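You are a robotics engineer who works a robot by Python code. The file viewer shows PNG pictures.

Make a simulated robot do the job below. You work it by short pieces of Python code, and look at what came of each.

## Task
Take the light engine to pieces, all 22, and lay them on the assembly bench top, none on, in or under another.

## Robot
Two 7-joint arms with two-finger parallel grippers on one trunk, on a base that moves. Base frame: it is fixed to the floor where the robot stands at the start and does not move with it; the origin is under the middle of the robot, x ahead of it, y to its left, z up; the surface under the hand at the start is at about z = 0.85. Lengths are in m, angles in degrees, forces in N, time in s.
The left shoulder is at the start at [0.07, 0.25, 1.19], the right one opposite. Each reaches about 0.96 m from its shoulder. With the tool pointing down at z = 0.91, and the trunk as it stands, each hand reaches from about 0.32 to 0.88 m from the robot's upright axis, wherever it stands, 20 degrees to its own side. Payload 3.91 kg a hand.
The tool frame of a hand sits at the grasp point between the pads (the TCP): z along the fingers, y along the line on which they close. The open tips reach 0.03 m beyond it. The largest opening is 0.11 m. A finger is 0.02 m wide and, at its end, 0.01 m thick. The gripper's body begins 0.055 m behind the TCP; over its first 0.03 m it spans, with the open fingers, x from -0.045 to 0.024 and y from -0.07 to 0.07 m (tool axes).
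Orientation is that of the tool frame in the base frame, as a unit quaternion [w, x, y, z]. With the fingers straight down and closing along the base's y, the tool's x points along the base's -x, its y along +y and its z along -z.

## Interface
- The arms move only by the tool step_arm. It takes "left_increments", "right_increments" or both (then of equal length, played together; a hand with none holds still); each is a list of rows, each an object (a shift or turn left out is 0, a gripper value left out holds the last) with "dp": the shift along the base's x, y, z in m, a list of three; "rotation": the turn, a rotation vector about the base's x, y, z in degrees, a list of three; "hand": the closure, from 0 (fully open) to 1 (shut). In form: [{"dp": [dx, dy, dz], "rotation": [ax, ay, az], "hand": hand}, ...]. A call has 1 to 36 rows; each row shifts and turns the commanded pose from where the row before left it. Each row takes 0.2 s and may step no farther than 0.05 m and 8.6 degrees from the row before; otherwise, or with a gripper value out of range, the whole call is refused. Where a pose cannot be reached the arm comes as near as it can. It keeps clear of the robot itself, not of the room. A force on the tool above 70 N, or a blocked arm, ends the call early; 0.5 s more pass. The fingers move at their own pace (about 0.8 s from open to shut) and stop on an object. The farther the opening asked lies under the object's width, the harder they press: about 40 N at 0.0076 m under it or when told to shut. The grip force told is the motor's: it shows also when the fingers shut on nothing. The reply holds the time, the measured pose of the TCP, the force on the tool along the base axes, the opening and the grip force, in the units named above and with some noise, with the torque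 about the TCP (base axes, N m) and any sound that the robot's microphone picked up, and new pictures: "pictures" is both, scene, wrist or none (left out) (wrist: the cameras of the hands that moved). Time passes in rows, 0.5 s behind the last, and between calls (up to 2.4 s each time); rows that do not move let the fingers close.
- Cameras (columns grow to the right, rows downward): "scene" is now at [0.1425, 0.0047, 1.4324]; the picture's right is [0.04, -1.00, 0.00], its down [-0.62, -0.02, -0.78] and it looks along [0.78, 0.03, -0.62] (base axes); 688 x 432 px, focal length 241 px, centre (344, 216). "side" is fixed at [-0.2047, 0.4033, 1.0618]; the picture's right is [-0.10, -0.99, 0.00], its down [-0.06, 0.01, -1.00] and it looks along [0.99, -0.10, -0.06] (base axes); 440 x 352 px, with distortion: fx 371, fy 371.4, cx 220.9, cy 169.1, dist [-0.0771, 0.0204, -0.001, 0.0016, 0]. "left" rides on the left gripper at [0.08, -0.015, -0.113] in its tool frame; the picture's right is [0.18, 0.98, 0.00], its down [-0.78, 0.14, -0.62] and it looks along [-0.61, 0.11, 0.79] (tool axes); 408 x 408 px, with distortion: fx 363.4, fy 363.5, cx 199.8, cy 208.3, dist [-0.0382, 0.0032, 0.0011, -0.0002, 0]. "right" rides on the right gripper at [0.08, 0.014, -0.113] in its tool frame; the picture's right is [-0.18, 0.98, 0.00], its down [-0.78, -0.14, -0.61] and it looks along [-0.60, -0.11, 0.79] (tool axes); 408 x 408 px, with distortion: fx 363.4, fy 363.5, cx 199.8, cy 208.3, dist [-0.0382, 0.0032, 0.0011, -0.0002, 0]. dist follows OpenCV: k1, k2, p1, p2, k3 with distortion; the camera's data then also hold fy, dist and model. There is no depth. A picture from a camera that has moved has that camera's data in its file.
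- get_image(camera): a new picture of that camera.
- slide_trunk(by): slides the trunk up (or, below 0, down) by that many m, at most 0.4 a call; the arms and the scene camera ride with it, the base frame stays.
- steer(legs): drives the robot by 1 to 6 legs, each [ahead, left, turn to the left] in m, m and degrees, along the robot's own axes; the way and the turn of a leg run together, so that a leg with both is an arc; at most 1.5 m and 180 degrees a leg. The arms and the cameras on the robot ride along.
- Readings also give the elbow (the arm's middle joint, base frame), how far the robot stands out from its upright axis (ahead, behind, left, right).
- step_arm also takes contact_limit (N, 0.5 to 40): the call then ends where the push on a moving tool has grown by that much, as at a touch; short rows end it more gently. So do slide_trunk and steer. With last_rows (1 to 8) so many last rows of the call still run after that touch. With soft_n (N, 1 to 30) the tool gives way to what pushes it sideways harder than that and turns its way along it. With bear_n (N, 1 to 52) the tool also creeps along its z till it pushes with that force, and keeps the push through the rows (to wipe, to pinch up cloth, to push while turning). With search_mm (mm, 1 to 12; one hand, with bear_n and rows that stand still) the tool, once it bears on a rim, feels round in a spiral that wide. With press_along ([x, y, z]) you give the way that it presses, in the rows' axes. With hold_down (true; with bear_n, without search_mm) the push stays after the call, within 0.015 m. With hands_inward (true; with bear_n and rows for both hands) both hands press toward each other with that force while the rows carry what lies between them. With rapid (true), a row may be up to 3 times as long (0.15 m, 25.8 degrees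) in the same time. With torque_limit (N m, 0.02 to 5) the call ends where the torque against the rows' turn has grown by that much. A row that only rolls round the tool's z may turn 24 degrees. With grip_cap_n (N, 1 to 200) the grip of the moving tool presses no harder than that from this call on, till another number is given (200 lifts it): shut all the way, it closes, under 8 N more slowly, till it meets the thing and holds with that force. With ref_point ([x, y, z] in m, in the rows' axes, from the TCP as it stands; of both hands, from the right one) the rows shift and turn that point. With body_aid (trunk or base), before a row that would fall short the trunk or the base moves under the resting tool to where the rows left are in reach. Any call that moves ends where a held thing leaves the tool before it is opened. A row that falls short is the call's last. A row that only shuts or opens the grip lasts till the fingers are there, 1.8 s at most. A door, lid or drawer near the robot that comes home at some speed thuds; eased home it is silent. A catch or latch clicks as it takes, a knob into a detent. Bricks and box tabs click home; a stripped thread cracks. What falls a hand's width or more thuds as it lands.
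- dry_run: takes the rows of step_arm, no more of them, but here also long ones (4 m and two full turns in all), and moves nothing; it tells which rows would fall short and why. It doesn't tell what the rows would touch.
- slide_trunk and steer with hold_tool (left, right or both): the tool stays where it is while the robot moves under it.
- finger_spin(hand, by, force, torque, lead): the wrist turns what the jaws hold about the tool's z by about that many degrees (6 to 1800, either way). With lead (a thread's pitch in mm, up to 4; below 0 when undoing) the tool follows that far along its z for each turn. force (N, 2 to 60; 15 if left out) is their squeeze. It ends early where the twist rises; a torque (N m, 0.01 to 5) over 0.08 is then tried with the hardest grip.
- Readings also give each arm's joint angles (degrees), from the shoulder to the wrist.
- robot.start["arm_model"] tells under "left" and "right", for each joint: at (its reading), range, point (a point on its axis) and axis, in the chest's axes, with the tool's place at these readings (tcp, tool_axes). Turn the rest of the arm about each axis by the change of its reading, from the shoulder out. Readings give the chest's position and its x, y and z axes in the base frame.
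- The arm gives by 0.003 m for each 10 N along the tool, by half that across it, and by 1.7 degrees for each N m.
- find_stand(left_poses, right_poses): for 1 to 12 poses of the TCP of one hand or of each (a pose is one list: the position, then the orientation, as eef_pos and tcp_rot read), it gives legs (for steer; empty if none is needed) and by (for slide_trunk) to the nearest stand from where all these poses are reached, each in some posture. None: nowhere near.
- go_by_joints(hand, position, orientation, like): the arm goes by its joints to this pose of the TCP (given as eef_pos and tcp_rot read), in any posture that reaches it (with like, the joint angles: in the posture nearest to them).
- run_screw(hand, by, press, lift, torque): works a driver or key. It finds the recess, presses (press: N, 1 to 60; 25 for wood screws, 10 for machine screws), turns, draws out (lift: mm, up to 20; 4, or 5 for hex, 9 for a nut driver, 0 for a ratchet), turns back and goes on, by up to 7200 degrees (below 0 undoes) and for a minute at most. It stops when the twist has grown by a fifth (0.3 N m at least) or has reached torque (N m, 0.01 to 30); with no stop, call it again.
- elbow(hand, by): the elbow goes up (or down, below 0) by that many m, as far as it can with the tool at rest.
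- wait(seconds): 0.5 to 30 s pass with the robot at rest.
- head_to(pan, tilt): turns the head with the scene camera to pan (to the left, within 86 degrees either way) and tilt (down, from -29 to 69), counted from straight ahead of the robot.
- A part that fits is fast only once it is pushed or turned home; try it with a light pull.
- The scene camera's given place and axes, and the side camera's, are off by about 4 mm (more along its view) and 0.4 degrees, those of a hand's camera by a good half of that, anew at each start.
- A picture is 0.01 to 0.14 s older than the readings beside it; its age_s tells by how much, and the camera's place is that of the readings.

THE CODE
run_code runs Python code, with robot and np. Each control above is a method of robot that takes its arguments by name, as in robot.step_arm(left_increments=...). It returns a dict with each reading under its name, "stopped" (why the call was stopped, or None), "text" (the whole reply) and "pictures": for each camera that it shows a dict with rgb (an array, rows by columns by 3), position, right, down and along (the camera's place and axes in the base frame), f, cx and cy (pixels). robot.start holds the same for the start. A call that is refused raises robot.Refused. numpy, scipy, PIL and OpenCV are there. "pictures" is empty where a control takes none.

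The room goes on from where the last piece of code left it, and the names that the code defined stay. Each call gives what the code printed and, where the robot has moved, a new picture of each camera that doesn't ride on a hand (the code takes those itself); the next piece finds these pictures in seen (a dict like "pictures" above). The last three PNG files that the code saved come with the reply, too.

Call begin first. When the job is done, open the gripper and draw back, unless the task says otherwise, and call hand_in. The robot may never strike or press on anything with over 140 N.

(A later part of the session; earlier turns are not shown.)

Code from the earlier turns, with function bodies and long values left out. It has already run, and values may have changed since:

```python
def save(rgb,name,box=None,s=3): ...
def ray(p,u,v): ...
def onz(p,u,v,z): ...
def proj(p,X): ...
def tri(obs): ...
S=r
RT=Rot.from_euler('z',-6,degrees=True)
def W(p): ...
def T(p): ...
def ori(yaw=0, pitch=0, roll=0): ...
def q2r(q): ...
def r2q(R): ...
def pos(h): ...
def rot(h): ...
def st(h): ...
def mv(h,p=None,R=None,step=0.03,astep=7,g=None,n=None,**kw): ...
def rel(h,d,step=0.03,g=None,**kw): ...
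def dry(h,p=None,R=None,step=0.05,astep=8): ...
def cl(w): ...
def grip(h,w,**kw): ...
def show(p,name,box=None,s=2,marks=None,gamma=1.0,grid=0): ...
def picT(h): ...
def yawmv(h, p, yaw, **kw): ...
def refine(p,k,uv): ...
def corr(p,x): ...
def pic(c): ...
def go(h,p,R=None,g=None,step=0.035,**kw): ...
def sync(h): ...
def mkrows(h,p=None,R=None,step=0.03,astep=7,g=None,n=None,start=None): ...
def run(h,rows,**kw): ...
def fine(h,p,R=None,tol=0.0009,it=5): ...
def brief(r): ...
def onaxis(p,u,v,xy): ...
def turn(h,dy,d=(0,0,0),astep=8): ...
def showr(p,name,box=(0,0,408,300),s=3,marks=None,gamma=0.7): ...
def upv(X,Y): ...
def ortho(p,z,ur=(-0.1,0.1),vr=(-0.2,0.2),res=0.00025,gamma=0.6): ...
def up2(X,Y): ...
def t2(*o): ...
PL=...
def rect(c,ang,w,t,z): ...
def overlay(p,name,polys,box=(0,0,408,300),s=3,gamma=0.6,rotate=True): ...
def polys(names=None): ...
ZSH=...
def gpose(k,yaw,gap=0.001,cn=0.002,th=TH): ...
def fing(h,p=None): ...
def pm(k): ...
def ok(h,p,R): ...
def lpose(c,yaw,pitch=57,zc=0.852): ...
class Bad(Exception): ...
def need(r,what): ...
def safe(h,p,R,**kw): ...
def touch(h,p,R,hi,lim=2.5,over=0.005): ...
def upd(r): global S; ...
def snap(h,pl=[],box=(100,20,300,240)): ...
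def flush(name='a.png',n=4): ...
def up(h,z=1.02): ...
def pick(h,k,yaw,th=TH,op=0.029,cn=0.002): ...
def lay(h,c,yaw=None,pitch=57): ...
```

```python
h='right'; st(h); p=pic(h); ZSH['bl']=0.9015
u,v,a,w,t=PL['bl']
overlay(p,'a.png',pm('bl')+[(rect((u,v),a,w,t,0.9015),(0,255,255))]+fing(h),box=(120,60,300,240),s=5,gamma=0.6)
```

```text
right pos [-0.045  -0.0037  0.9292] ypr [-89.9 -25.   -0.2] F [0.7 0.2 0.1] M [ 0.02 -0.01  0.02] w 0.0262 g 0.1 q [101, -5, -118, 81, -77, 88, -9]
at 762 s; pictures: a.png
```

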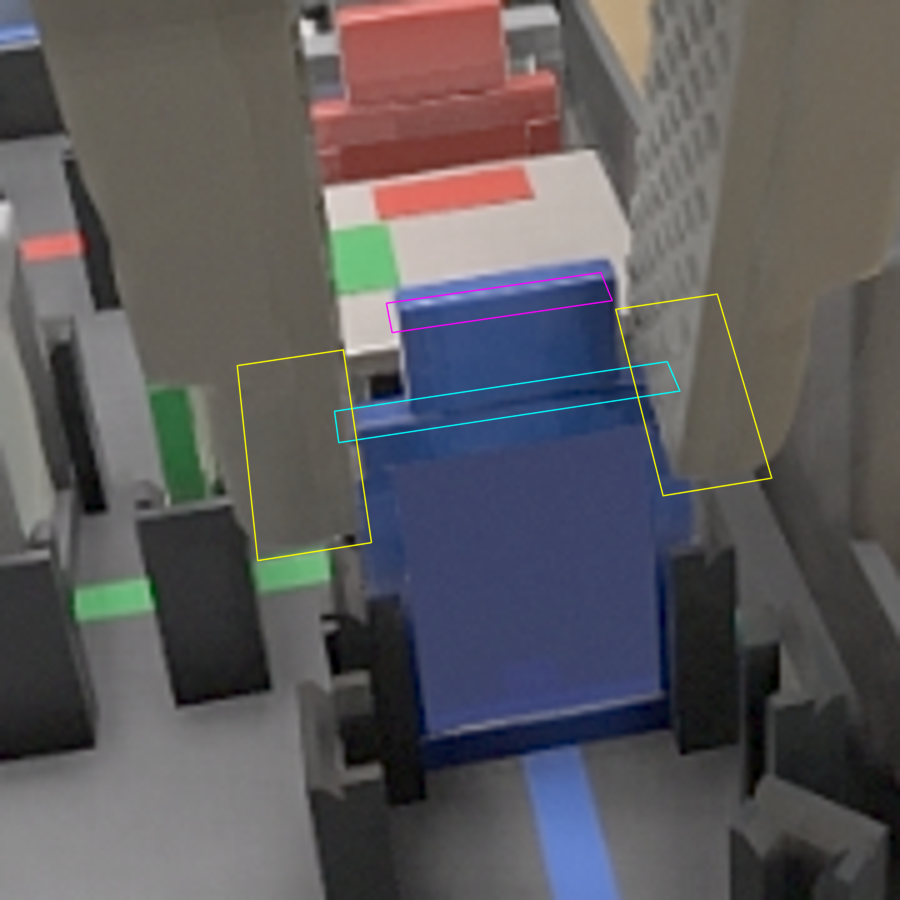

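```python
for k in ('bl','rl','gl','g11','g13','p1','p2'): ZSH[k]=0.901
def finish(h,k,gp,R):
    mv(h,np.r_[gp[:2],pos(h)[2]+0.0014],R)
    grip(h,0.0,grip_cap_n=18); w=S[h+'_grip_width']; print(' width',w,'F',RT.inv().apply(S[h+'_force']).round(1)); snap(h)
    if not 0.0165<w<0.022: raise Bad('width')
    need(rel(h,[0,0,0.032],step=0.002,contact_limit=8),'pull'); snap(h)
    if abs(S[h+'_grip_width']-w)>0.0015: raise Bad('slipped')
    need(rel(h,[0,0,0.075],step=0.02),'lift')
try:
    gp,R=gpose('bl',-90); snap(h); finish(h,'bl',gp,R); lay('right',(-0.185,-0.27))
    pick('right','p1',-90); lay('right',(0.04,-0.355))
finally: flush()
```

```text
width 0.0191 F [0.6 0.2 0.4]
 lay True -2.0 elbow [-0.43 -0.69  1.16] q [70, 78, -105, 118, -41, 38, -94]
p1 touch True [-0.6  0.4 -0.4] q [96, 5, -113, 74, -88, 93, -22]
 width 0.019 F [0.4 0.5 0.2]
 lay True -0.0 elbow [-0.29 -0.63  1.13] q [75, 58, -99, 72, -28, 65, -103]
at 819 s; pictures: scene, side, a.png
```

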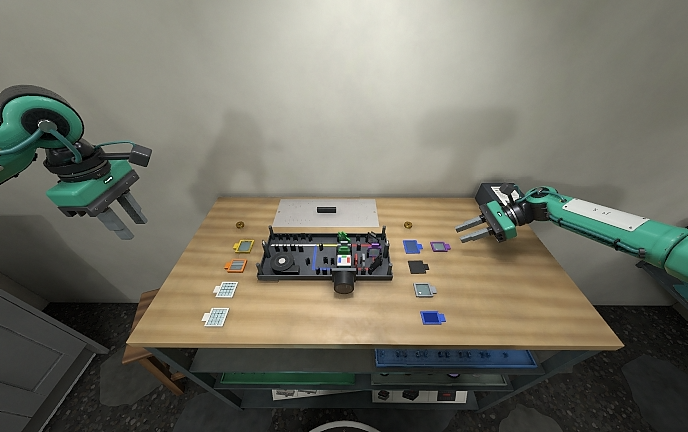

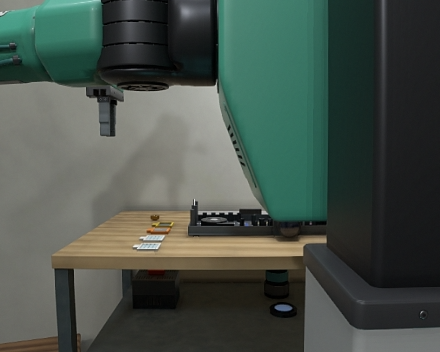

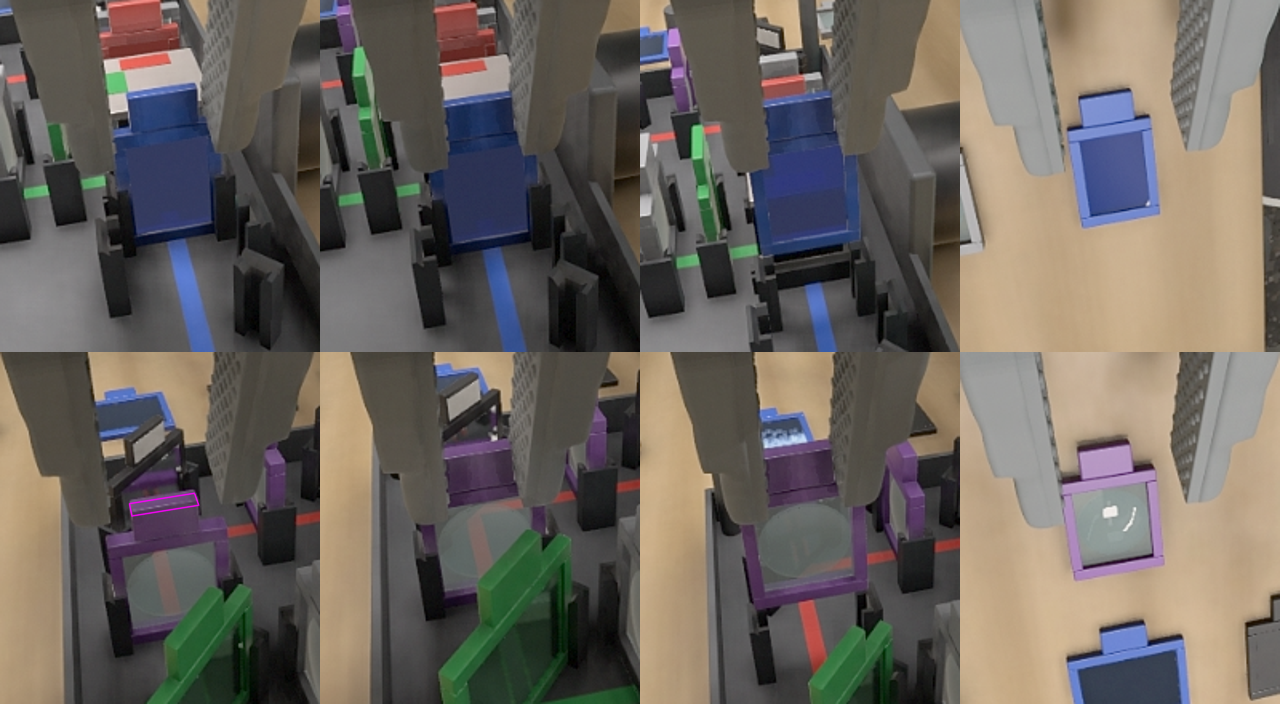

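```python
try:
    pick('right','m8',-45); lay('right',(-0.035,-0.355))
    pick('right','gl',0,op=0.026); lay('right',(-0.11,-0.355))
finally: flush()
```

```text
m8 touch True [-1.1  0.5  0.8] q [106, 14, -123, 96, -98, 74, -52]
 width 0.0192 F [-3.3 -0.6 -0.3]
 lay True -2.5 elbow [-0.35 -0.66  1.14] q [80, 68, -106, 88, -28, 58, -103]
gl touch True [-0.5  0.9 -0.2] q [104, 14, -118, 108, -112, 65, -78]
 width 0.0192 F [-0.3  1.2 -0.4]
 lay True -2.2 elbow [-0.41 -0.69  1.16] q [80, 76, -111, 101, -30, 52, -104]
at 892 s; pictures: scene, side, a.png
```

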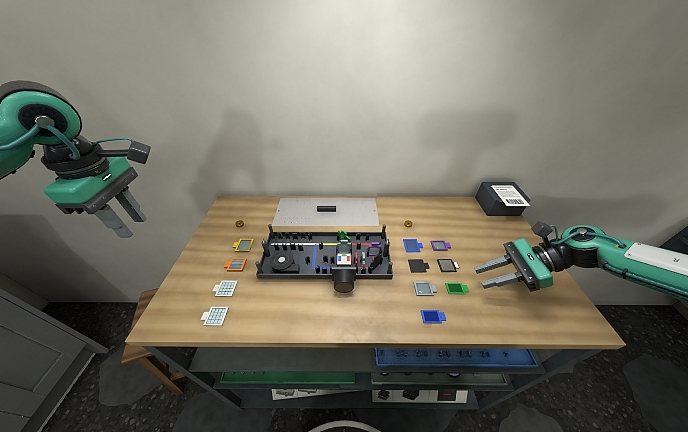

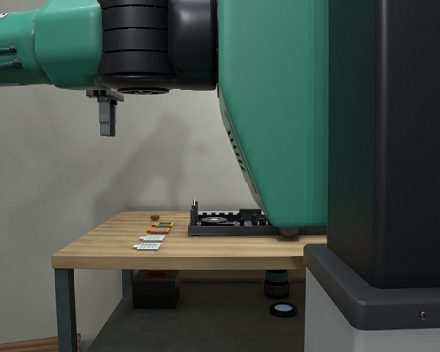

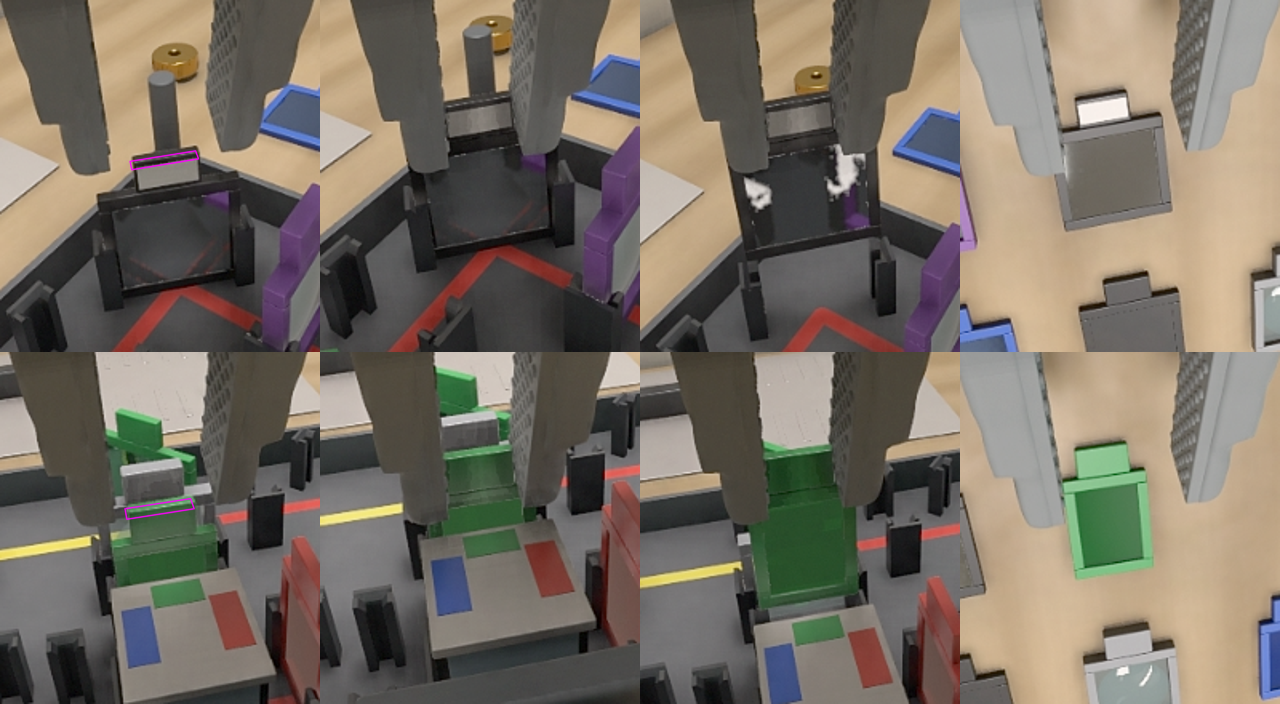

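```python
try:
    pick('right','g13',0); lay('right',(-0.185,-0.355))
    pick('right','gd',-45); lay('right',(0.04,-0.445))
finally: flush()
```

```text
g13 touch True [-0.5 -1.   0.5] q [101, 15, -116, 105, -112, 66, -82]
 width 0.0192 F [ 0.9 -0.1 -0.9]
 lay True -0.8 elbow [-0.47 -0.7   1.17] q [76, 86, -109, 112, -34, 50, -104]
gd touch True [-0.7  0.5 -0.9] q [97, 6, -113, 86, -102, 84, -52]
 width 0.0193 F [-0.1 -0.2  0.4]
 lay True -0.0 elbow [-0.3  -0.63  1.13] q [76, 59, -101, 61, -25, 76, -110]
at 961 s; pictures: scene, side, a.png
```

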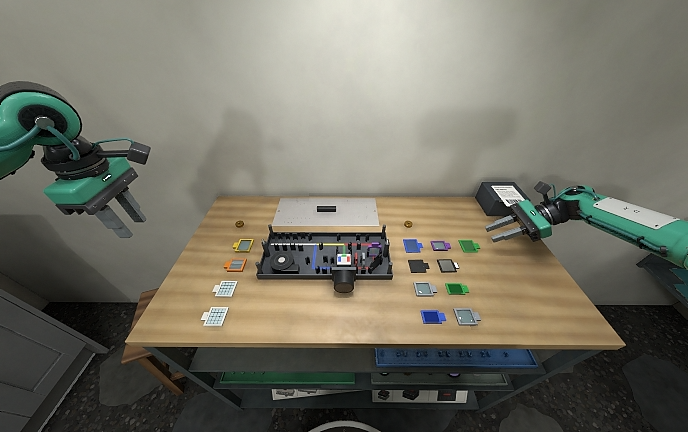

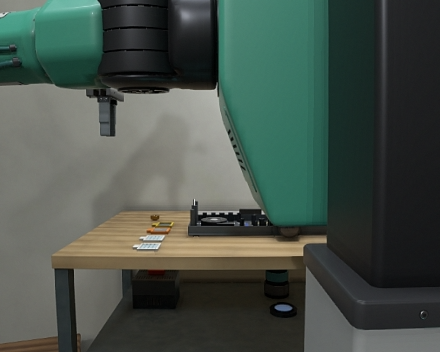

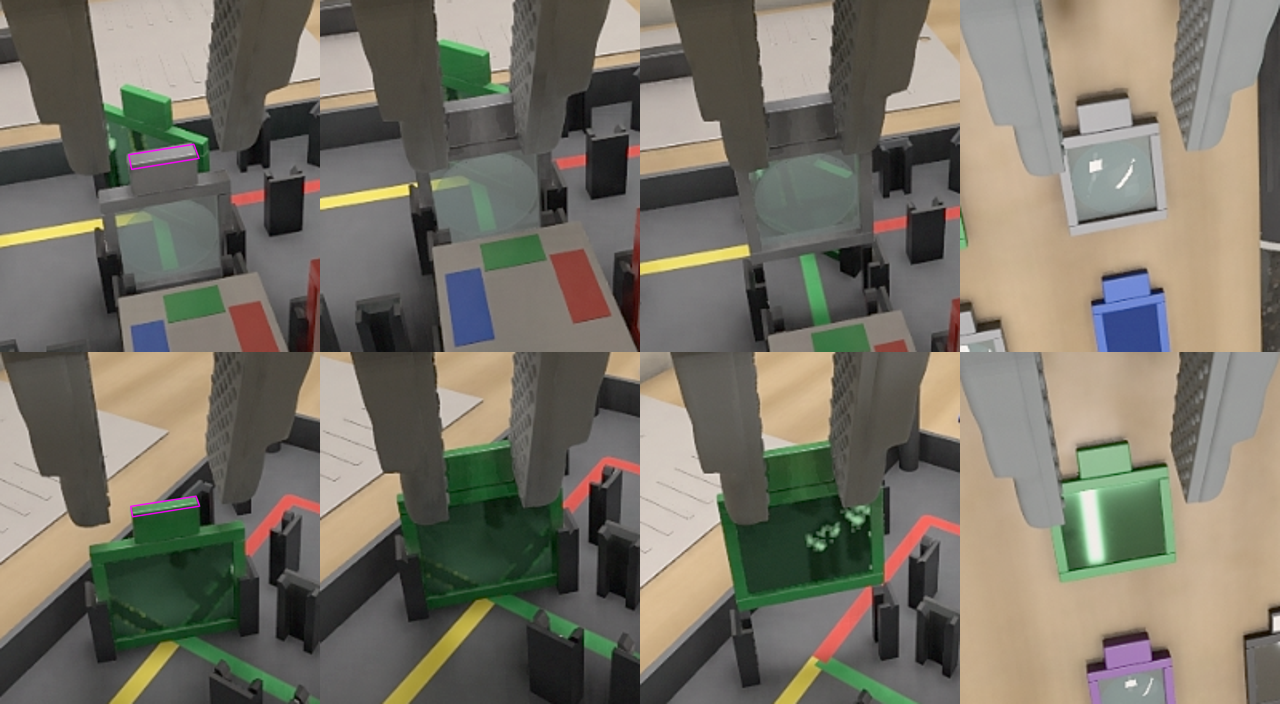

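```python
try:
    pick('right','rl',-90,op=0.026); lay('right',(-0.035,-0.445))
    pick('right','g11',-90); lay('right',(-0.11,-0.445))
finally: flush()
```

```text
rl touch True [ 0.8  0.3 -0.7] q [105, 3, -122, 91, -77, 84, -9]
 width 0.0192 F [-0.4 -0.3 -0.2]
 lay True -0.1 elbow [-0.36 -0.67  1.16] q [77, 69, -106, 77, -25, 69, -111]
g11 touch True [ 1.6 -0.5  0.1] q [102, 8, -118, 93, -82, 88, -9]
 width 0.0193 F [0.5 0.5 0.1]
 lay True 0.1 elbow [-0.43 -0.7   1.17] q [78, 80, -108, 91, -28, 65, -110]
at 1029 s; pictures: scene, side, a.png
```

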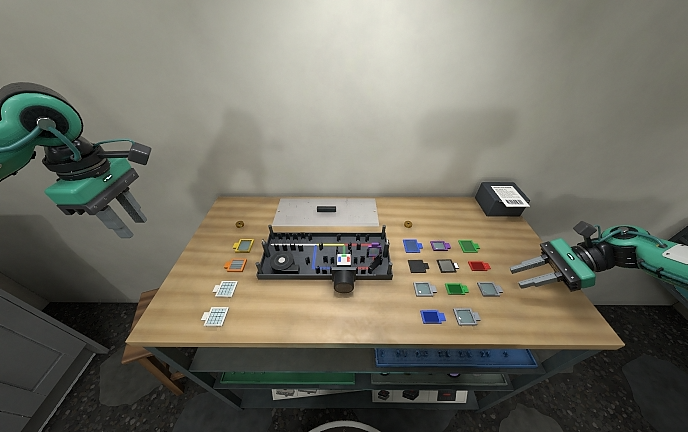

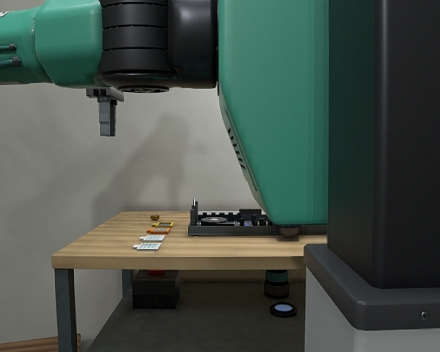

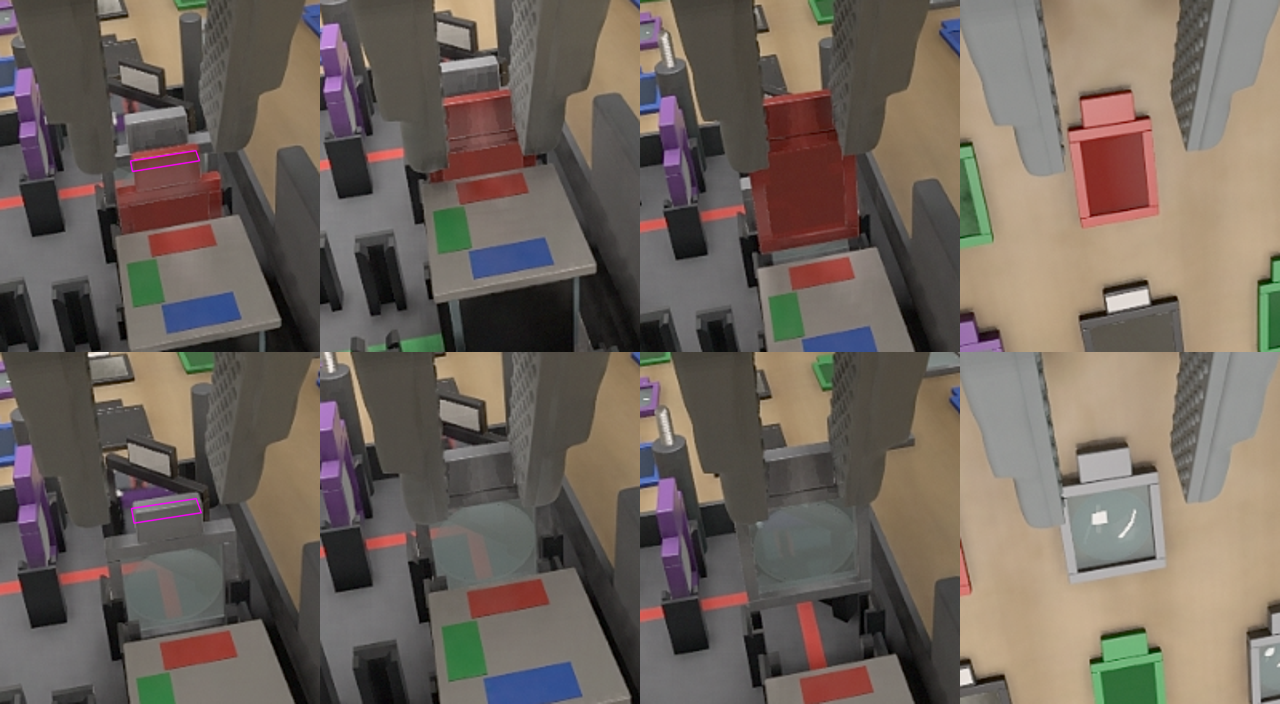

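```python
try:
    pick('right','m10',45); lay('right',(-0.185,-0.445))
    pick('right','p2',0,op=0.026); lay('right',(-0.11,-0.535))
finally: flush()
```

```text
m10 touch True [-0.  -1.   0.8] q [89, 43, -103, 120, -114, 58, -141]
 width 0.0192 F [0.2 0.2 0.8]
 lay True -0.8 elbow [-0.5  -0.71  1.17] q [70, 89, -103, 101, -31, 62, -112]
p2 touch True [ 0.2 -0.2 -0.4] q [87, 32, -100, 114, -123, 78, -93]
 width 0.0191 F [-0.2  0.3  0.2]
 lay True 0.8 elbow [-0.44 -0.7   1.15] q [66, 80, -94, 77, -28, 78, -116]
at 1104 s; pictures: scene, side, a.png
```

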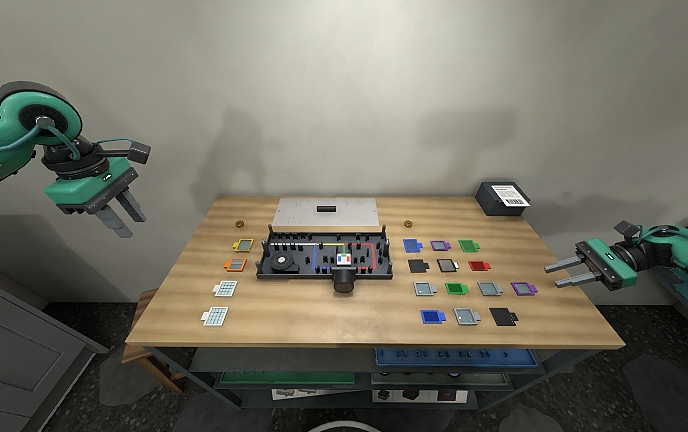

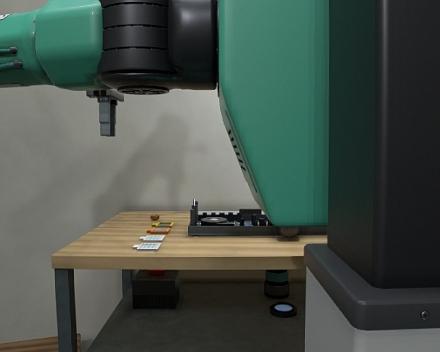

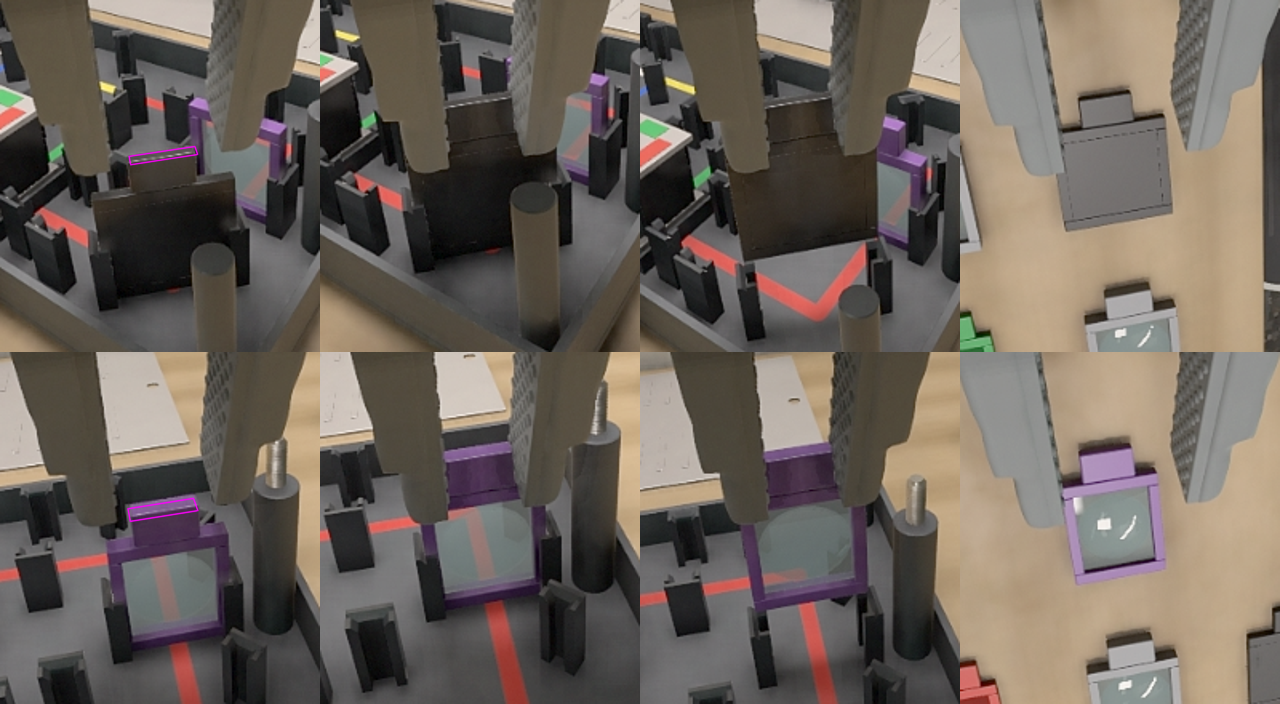

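```python
h='right'; up(h)
safe(h,[-0.0465,-0.053,1.02],ori(-90),g=cl(0.05)); safe(h,[-0.0465,-0.075,0.965],ori(-90))
pa=pic(h)
safe(h,[-0.0465,-0.053,0.965],ori(0)); pb=pic(h)
pr=[(rect((-0.0465,-0.053),0,.036,.036,0.897),(255,0,255))]
overlay(pa,'a.png',pr,box=(90,0,320,220),s=3.5); overlay(pb,'b.png',pr+fing(h),box=(90,0,320,220),s=3.5)
```

```text
at 1118 s; pictures: scene, side, a.png, b.png
```

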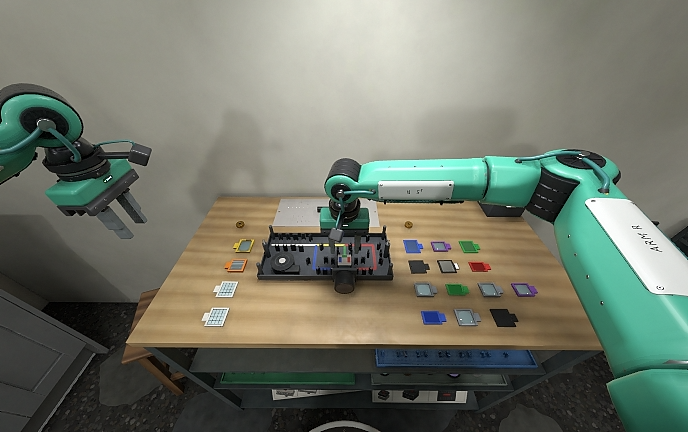

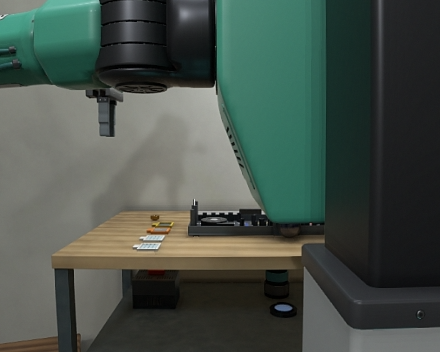

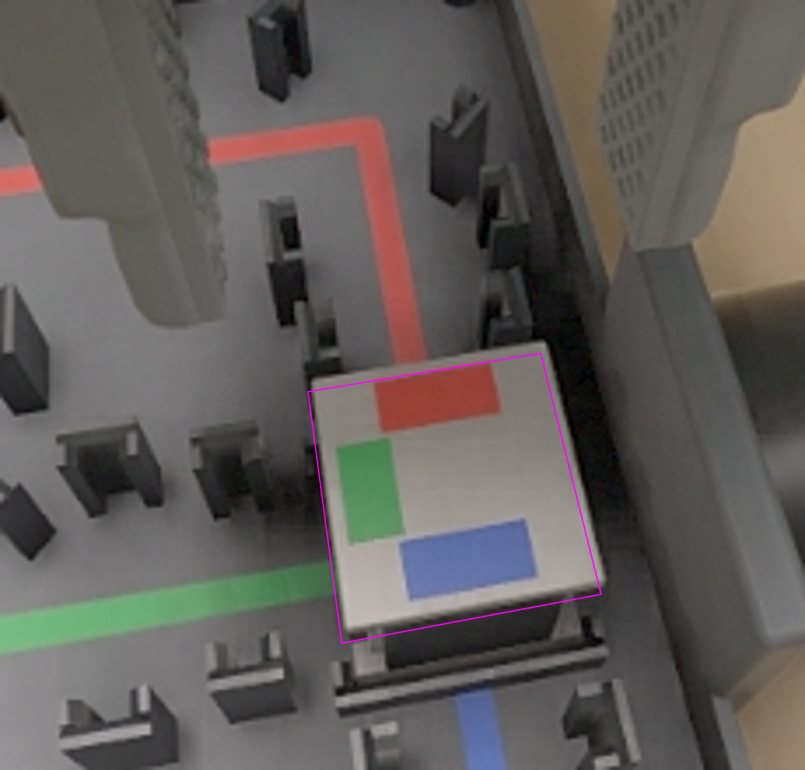

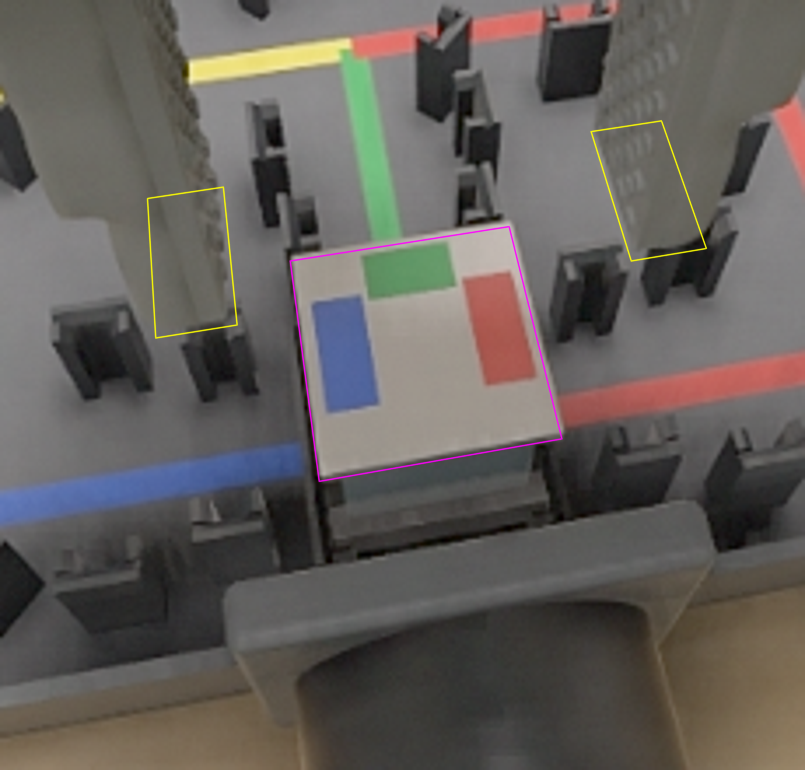

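```python
gp=np.array([-0.0465,-0.0533,0.9155])
need(go(h,gp+[0,0,0.02],ori(0),step=0.01),'down')
r=mv(h,gp,ori(0),step=0.002,contact_limit=3); print(r['stopped']); fine(h,gp,ori(0)); st(h); snap(h)
grip(h,0.0,grip_cap_n=18); st(h); snap(h); zg=pos(h)[2]
r=rel(h,[0,0,0.03],step=0.002,contact_limit=8); print(r['stopped']); st(h); snap(h)
flush(n=3)
```

```text
None
right pos [-0.0465 -0.0534  0.9161] ypr [ 0.2 -0.1 -0.1] F [-0.9 -0.1 -0.4] M [-0.02 -0.05  0.  ] w 0.0502 g 0.1 q [88, 18, -100, 98, -94, 80, -100]
right pos [-0.0463 -0.0538  0.9166] ypr [0.  0.1 0.1] F [-0.4 -0.  -0.1] M [ 0.03 -0.02 -0.05] w 0.0355 g 15.2 q [88, 18, -100, 98, -94, 80, -100]
None
right pos [-0.0465 -0.0537  0.9453] ypr [ 0.   0.2 -0. ] F [ 0.3 -0.3 -0.6] M [-0.03 -0.    0.  ] w 0.0355 g 15.8 q [90, 19, -98, 98, -91, 82, -100]
at 1129 s; pictures: scene, side, a.png
```

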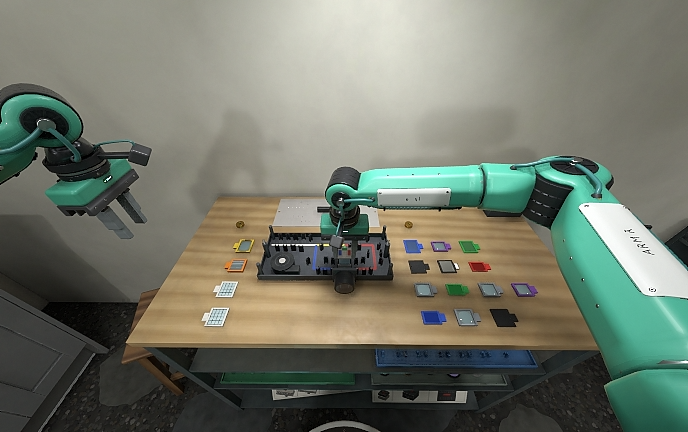

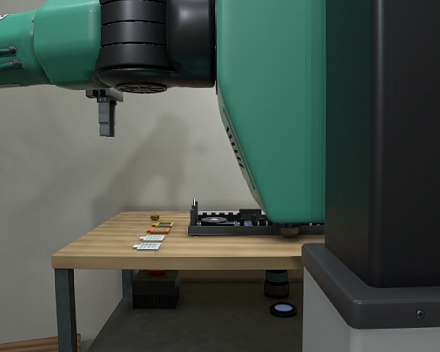

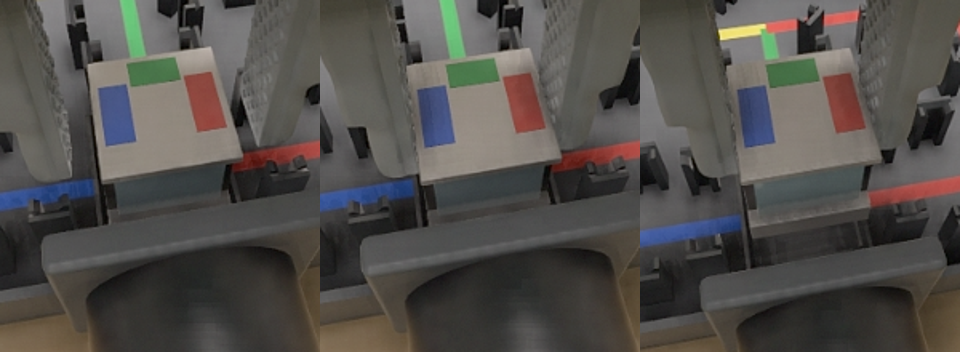

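```python
need(rel(h,[0,0,0.06],step=0.02),'lift')
safe(h,[-0.165,-0.165,1.0],ori(0),step=0.02); safe(h,[-0.165,-0.165,0.925],ori(0),step=0.015)
dz,hit=touch(h,np.array([-0.165,-0.165,0.907]),ori(0),0.006,lim=2.5,over=0.008); print(dz,hit); st(h); snap(h)
if hit:
    grip(h,0.055); rel(h,[0,0,0.04],step=0.01); snap(h); up(h,1.05)
    flush(n=2)
    for i,v in enumerate((-0.08,0.08)):
        safe(h,[-0.06,v,1.04],ori(0,10),g=0); p=pic(h); showr(p,'bc'[i]+'.png',gamma=0.55)
```

```text
0.0008999999999999009 True
right pos [-0.1656 -0.1646  0.9079] ypr [ 0.2 -0.1  0.3] F [ 0.2  0.  -1. ] M [-0.03  0.01  0.03] w 0.0355 g 14.9 q [86, 38, -101, 126, -101, 80, -90]
at 1150 s; pictures: scene, side, a.png, b.png, c.png
```

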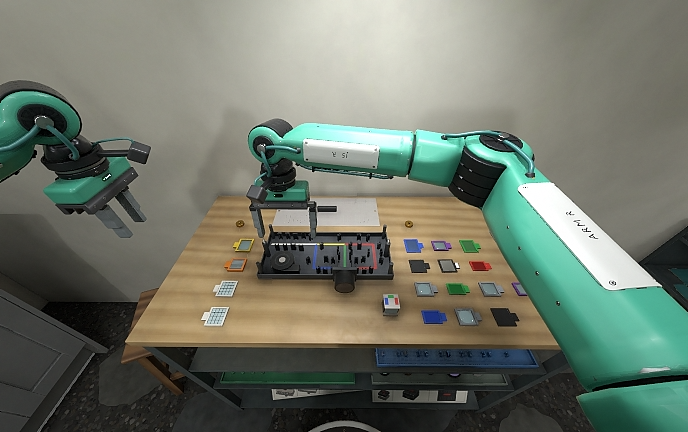

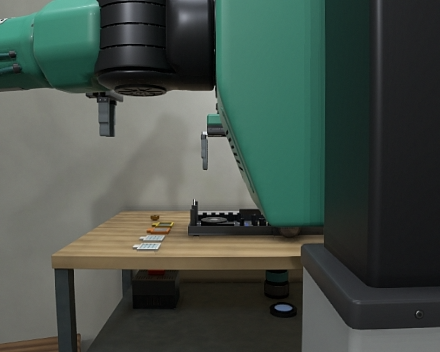

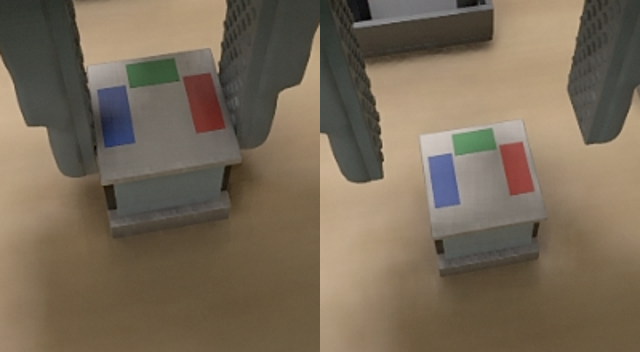

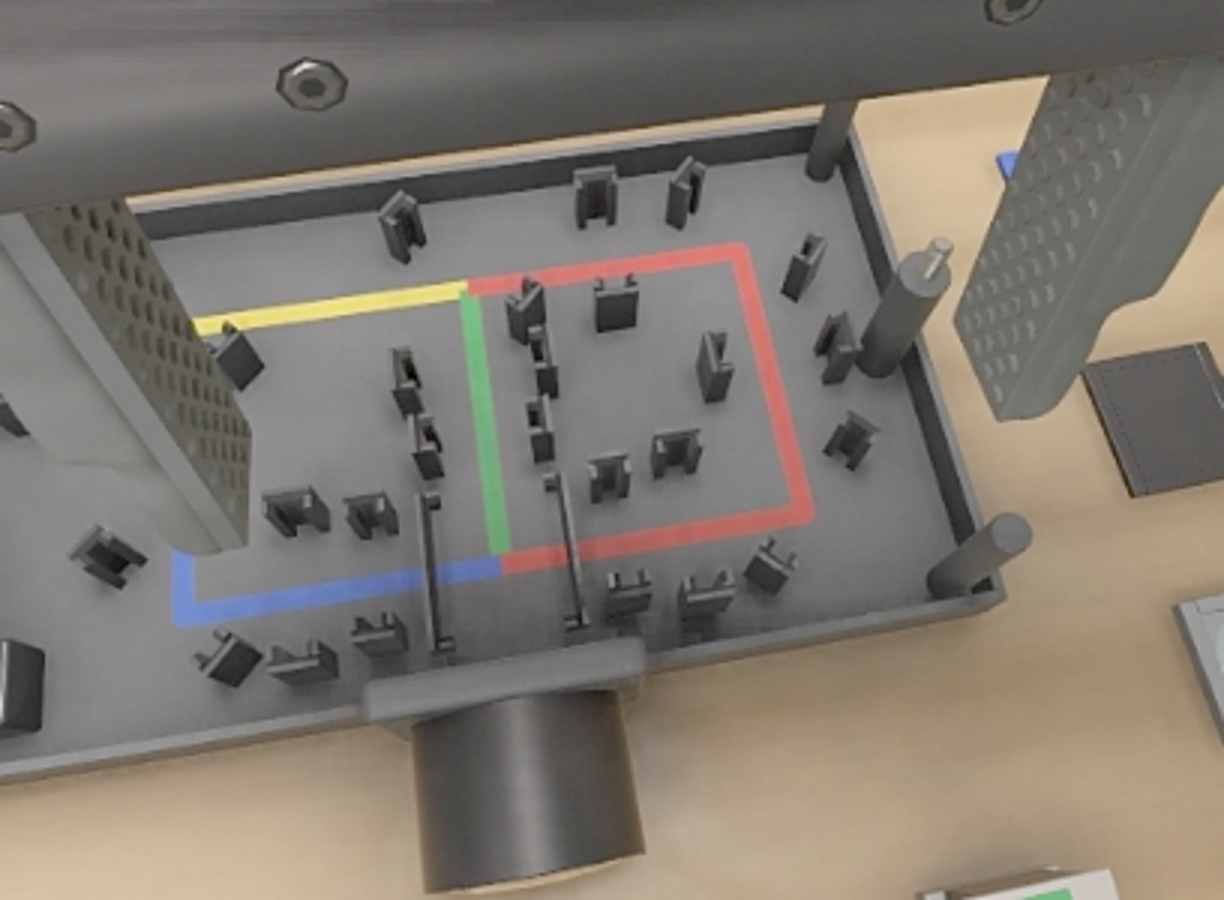

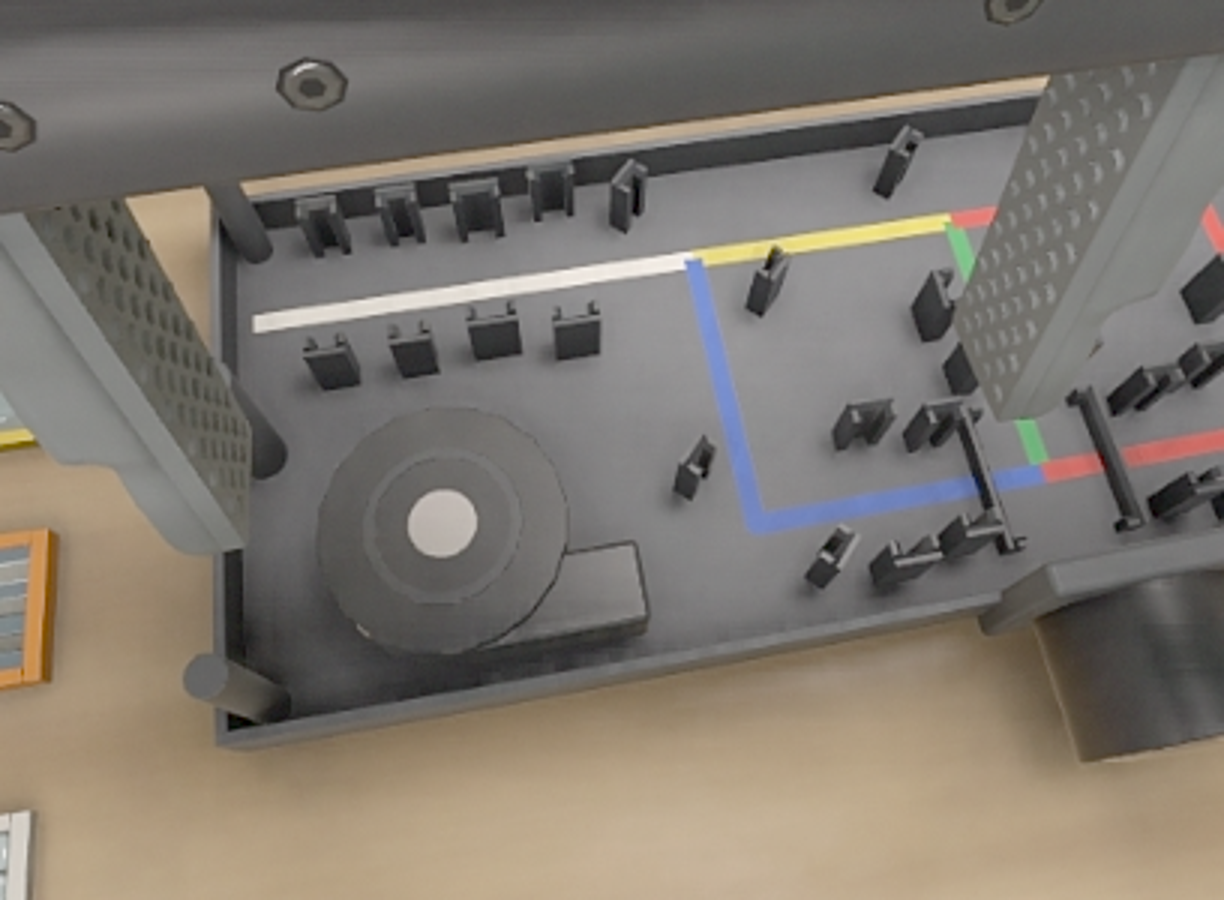

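```python
safe('right',[-0.12,-0.36,1.12],ori(-90))
s0=dict(robot.start['pictures']['scene']); s0['position']=T(s0['position'])
for k in ('right','down','along'): s0[k]=RT.inv().apply(s0[k])
sc=pic('scene')
print(tri([(s0,160+353/4,300+306/4),(sc,272,398)]),tri([(s0,160+696/4,300+325/4),(sc,360,399)]))
show(sc,'a.png',box=(220,340,520,432),s=4,gamma=0.7)
# look behind with the hand cameras
safe('left',[-0.15,0.40,1.22],ori(90)); safe('left',[-0.15,0.45,1.25],ori(180,-20)); p=pic('left'); showr(p,'b.png',s=1.5); st('left')
```

```text
(array([-0.1919,  0.2845,  0.0371]), [2.0, 2.0]) (array([-0.1863, -0.139 ,  0.093 ]), [20.8, 20.8])
left hand would fall short: row 12 (row 12: joint 3, 6 at its end (1 is at the shoulder); short by 0.006 m and 8.0 degrees; another posture of the arm reaches the last pose; with body_aid the robot looks for a place from which the rows are in reach)
Traceback (most recent call last):
  File "code47", line 9, in <module>
    safe('left',[-0.15,0.40,1.22],ori(90)); safe('left',[-0.15,0.45,1.25],ori(180,-20)); p=pic('left'); showr(p,'b.png',s=1.5); st('left')
                                            ~~~~^^^^^^^^^^^^^^^^^^^^^^^^^^^^^^^^^^^^^^^
  File "code33", line 6, in safe
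    if not ok(h,p,R): raise Bad('reach')
                      ^^^^^^^^^^^^^^^^^^
Bad: reach
at 1158 s; pictures: scene, side, a.png
```

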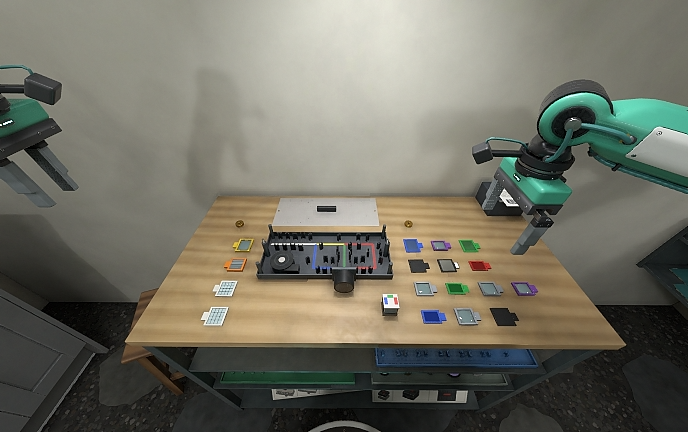

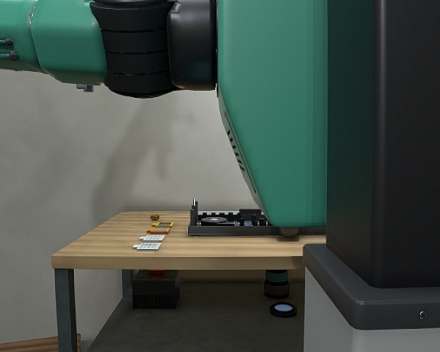

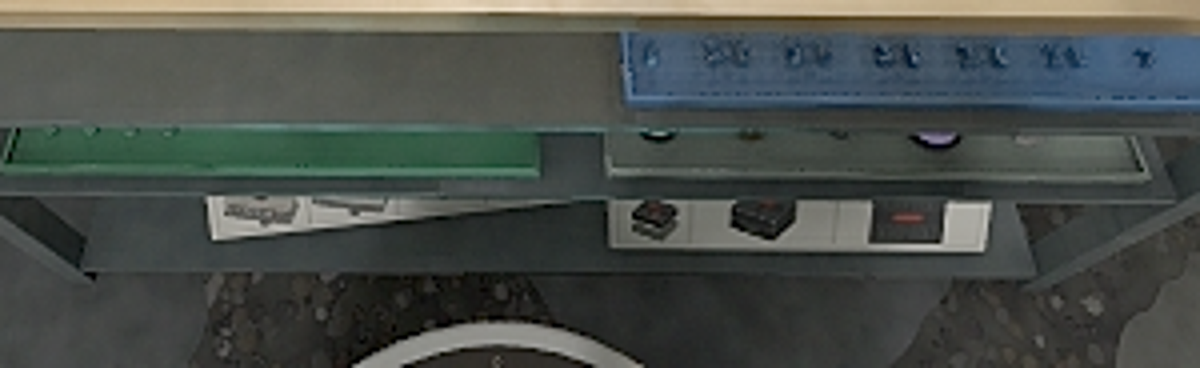

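```python
safe('left',[-0.25,0.55,1.15],ori(150)); p=pic('left'); st('left')
t=dry('left',[-0.5,0.62,1.15],ori(165,-20)); print(t)
if 'every row' in t:
    go('left',[-0.5,0.62,1.15],ori(165,-20)); p=pic('left'); st('left')
showr(p,'a.png',s=1.5)
r=robot.head_to(pan=86,tilt=35); save(r['pictures']['scene']['rgb'],'b.png',s=1)
r=robot.head_to(pan=-86,tilt=35); save(r['pictures']['scene']['rgb'],'c.png',s=1)
upd(robot.head_to(pan=0,tilt=42));
```

```text
left hand would fall short: row 4, 5, 6, 7, 8 (row 4: joint 1, 6 at its end (1 is at the shoulder); short by 0.009 m and 3.0 degrees; another posture of the arm reaches the last pose; with body_aid the robot looks for a place from which the rows are in reach)
Traceback (most recent call last):
  File "code48", line 2, in <module>
    safe('left',[-0.25,0.55,1.15],ori(150)); p=pic('left'); st('left')
    ~~~~^^^^^^^^^^^^^^^^^^^^^^^^^^^^^^^^^^^
  File "code33", line 6, in safe
    if not ok(h,p,R): raise Bad('reach')
                      ^^^^^^^^^^^^^^^^^^
Bad: reach
at 1158 s; pictures: scene, side
```

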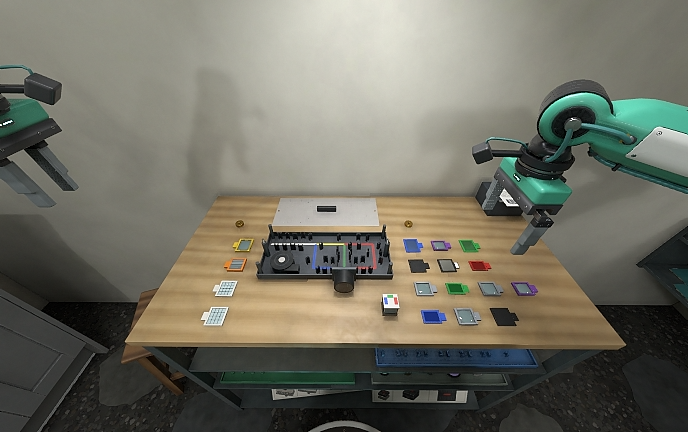

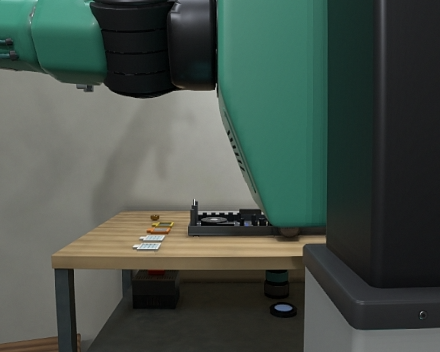

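```python
st('left'); print(S['left_elbow'])
for tp,R in (([-0.15,0.40,1.08],ori(90)),([-0.25,0.52,1.02],ori(160))):
    t=dry('left',tp,R); print(t)
    if 'every row' in t: go('left',tp,R); st('left')
p=pic('left'); showr(p,'a.png',s=1.5)
r=robot.head_to(pan=86,tilt=35); save(r['pictures']['scene']['rgb'],'b.png',s=1)
r=robot.head_to(pan=-86,tilt=35); save(r['pictures']['scene']['rgb'],'c.png',s=1)
upd(robot.head_to(pan=0,tilt=42));
```

```text
left pos [-0.1508  0.4002  1.2202] ypr [89.9 -0.2  0.2] F [ 0.6 -0.1  0.7] M [ 0.01  0.01 -0.01] w 0.0323 g 0.1 q [122, 77, -91, 110, -72, 115, -54]
[0.3718, 0.8251, 1.2479]
every row is in reach
left pos [-0.1485  0.3995  1.0813] ypr [90.  -0.1 -0.4] F [-0.2 -0.7  0.6] M [-0.02  0.04  0.  ] w 0.0323 g 0.0 q [108, 84, -96, 118, -83, 99, -55]
every row is in reach
left pos [-0.2496  0.5207  1.0202] ypr [159.8   0.1  -0.2] F [-0.7 -0.1  0.5] M [-0.02 -0.03 -0.01] w 0.0323 g 0.1 q [108, 107, -100, 120, -91, 98, -7]
at 1172 s; pictures: scene, side, a.png, b.png, c.png
```

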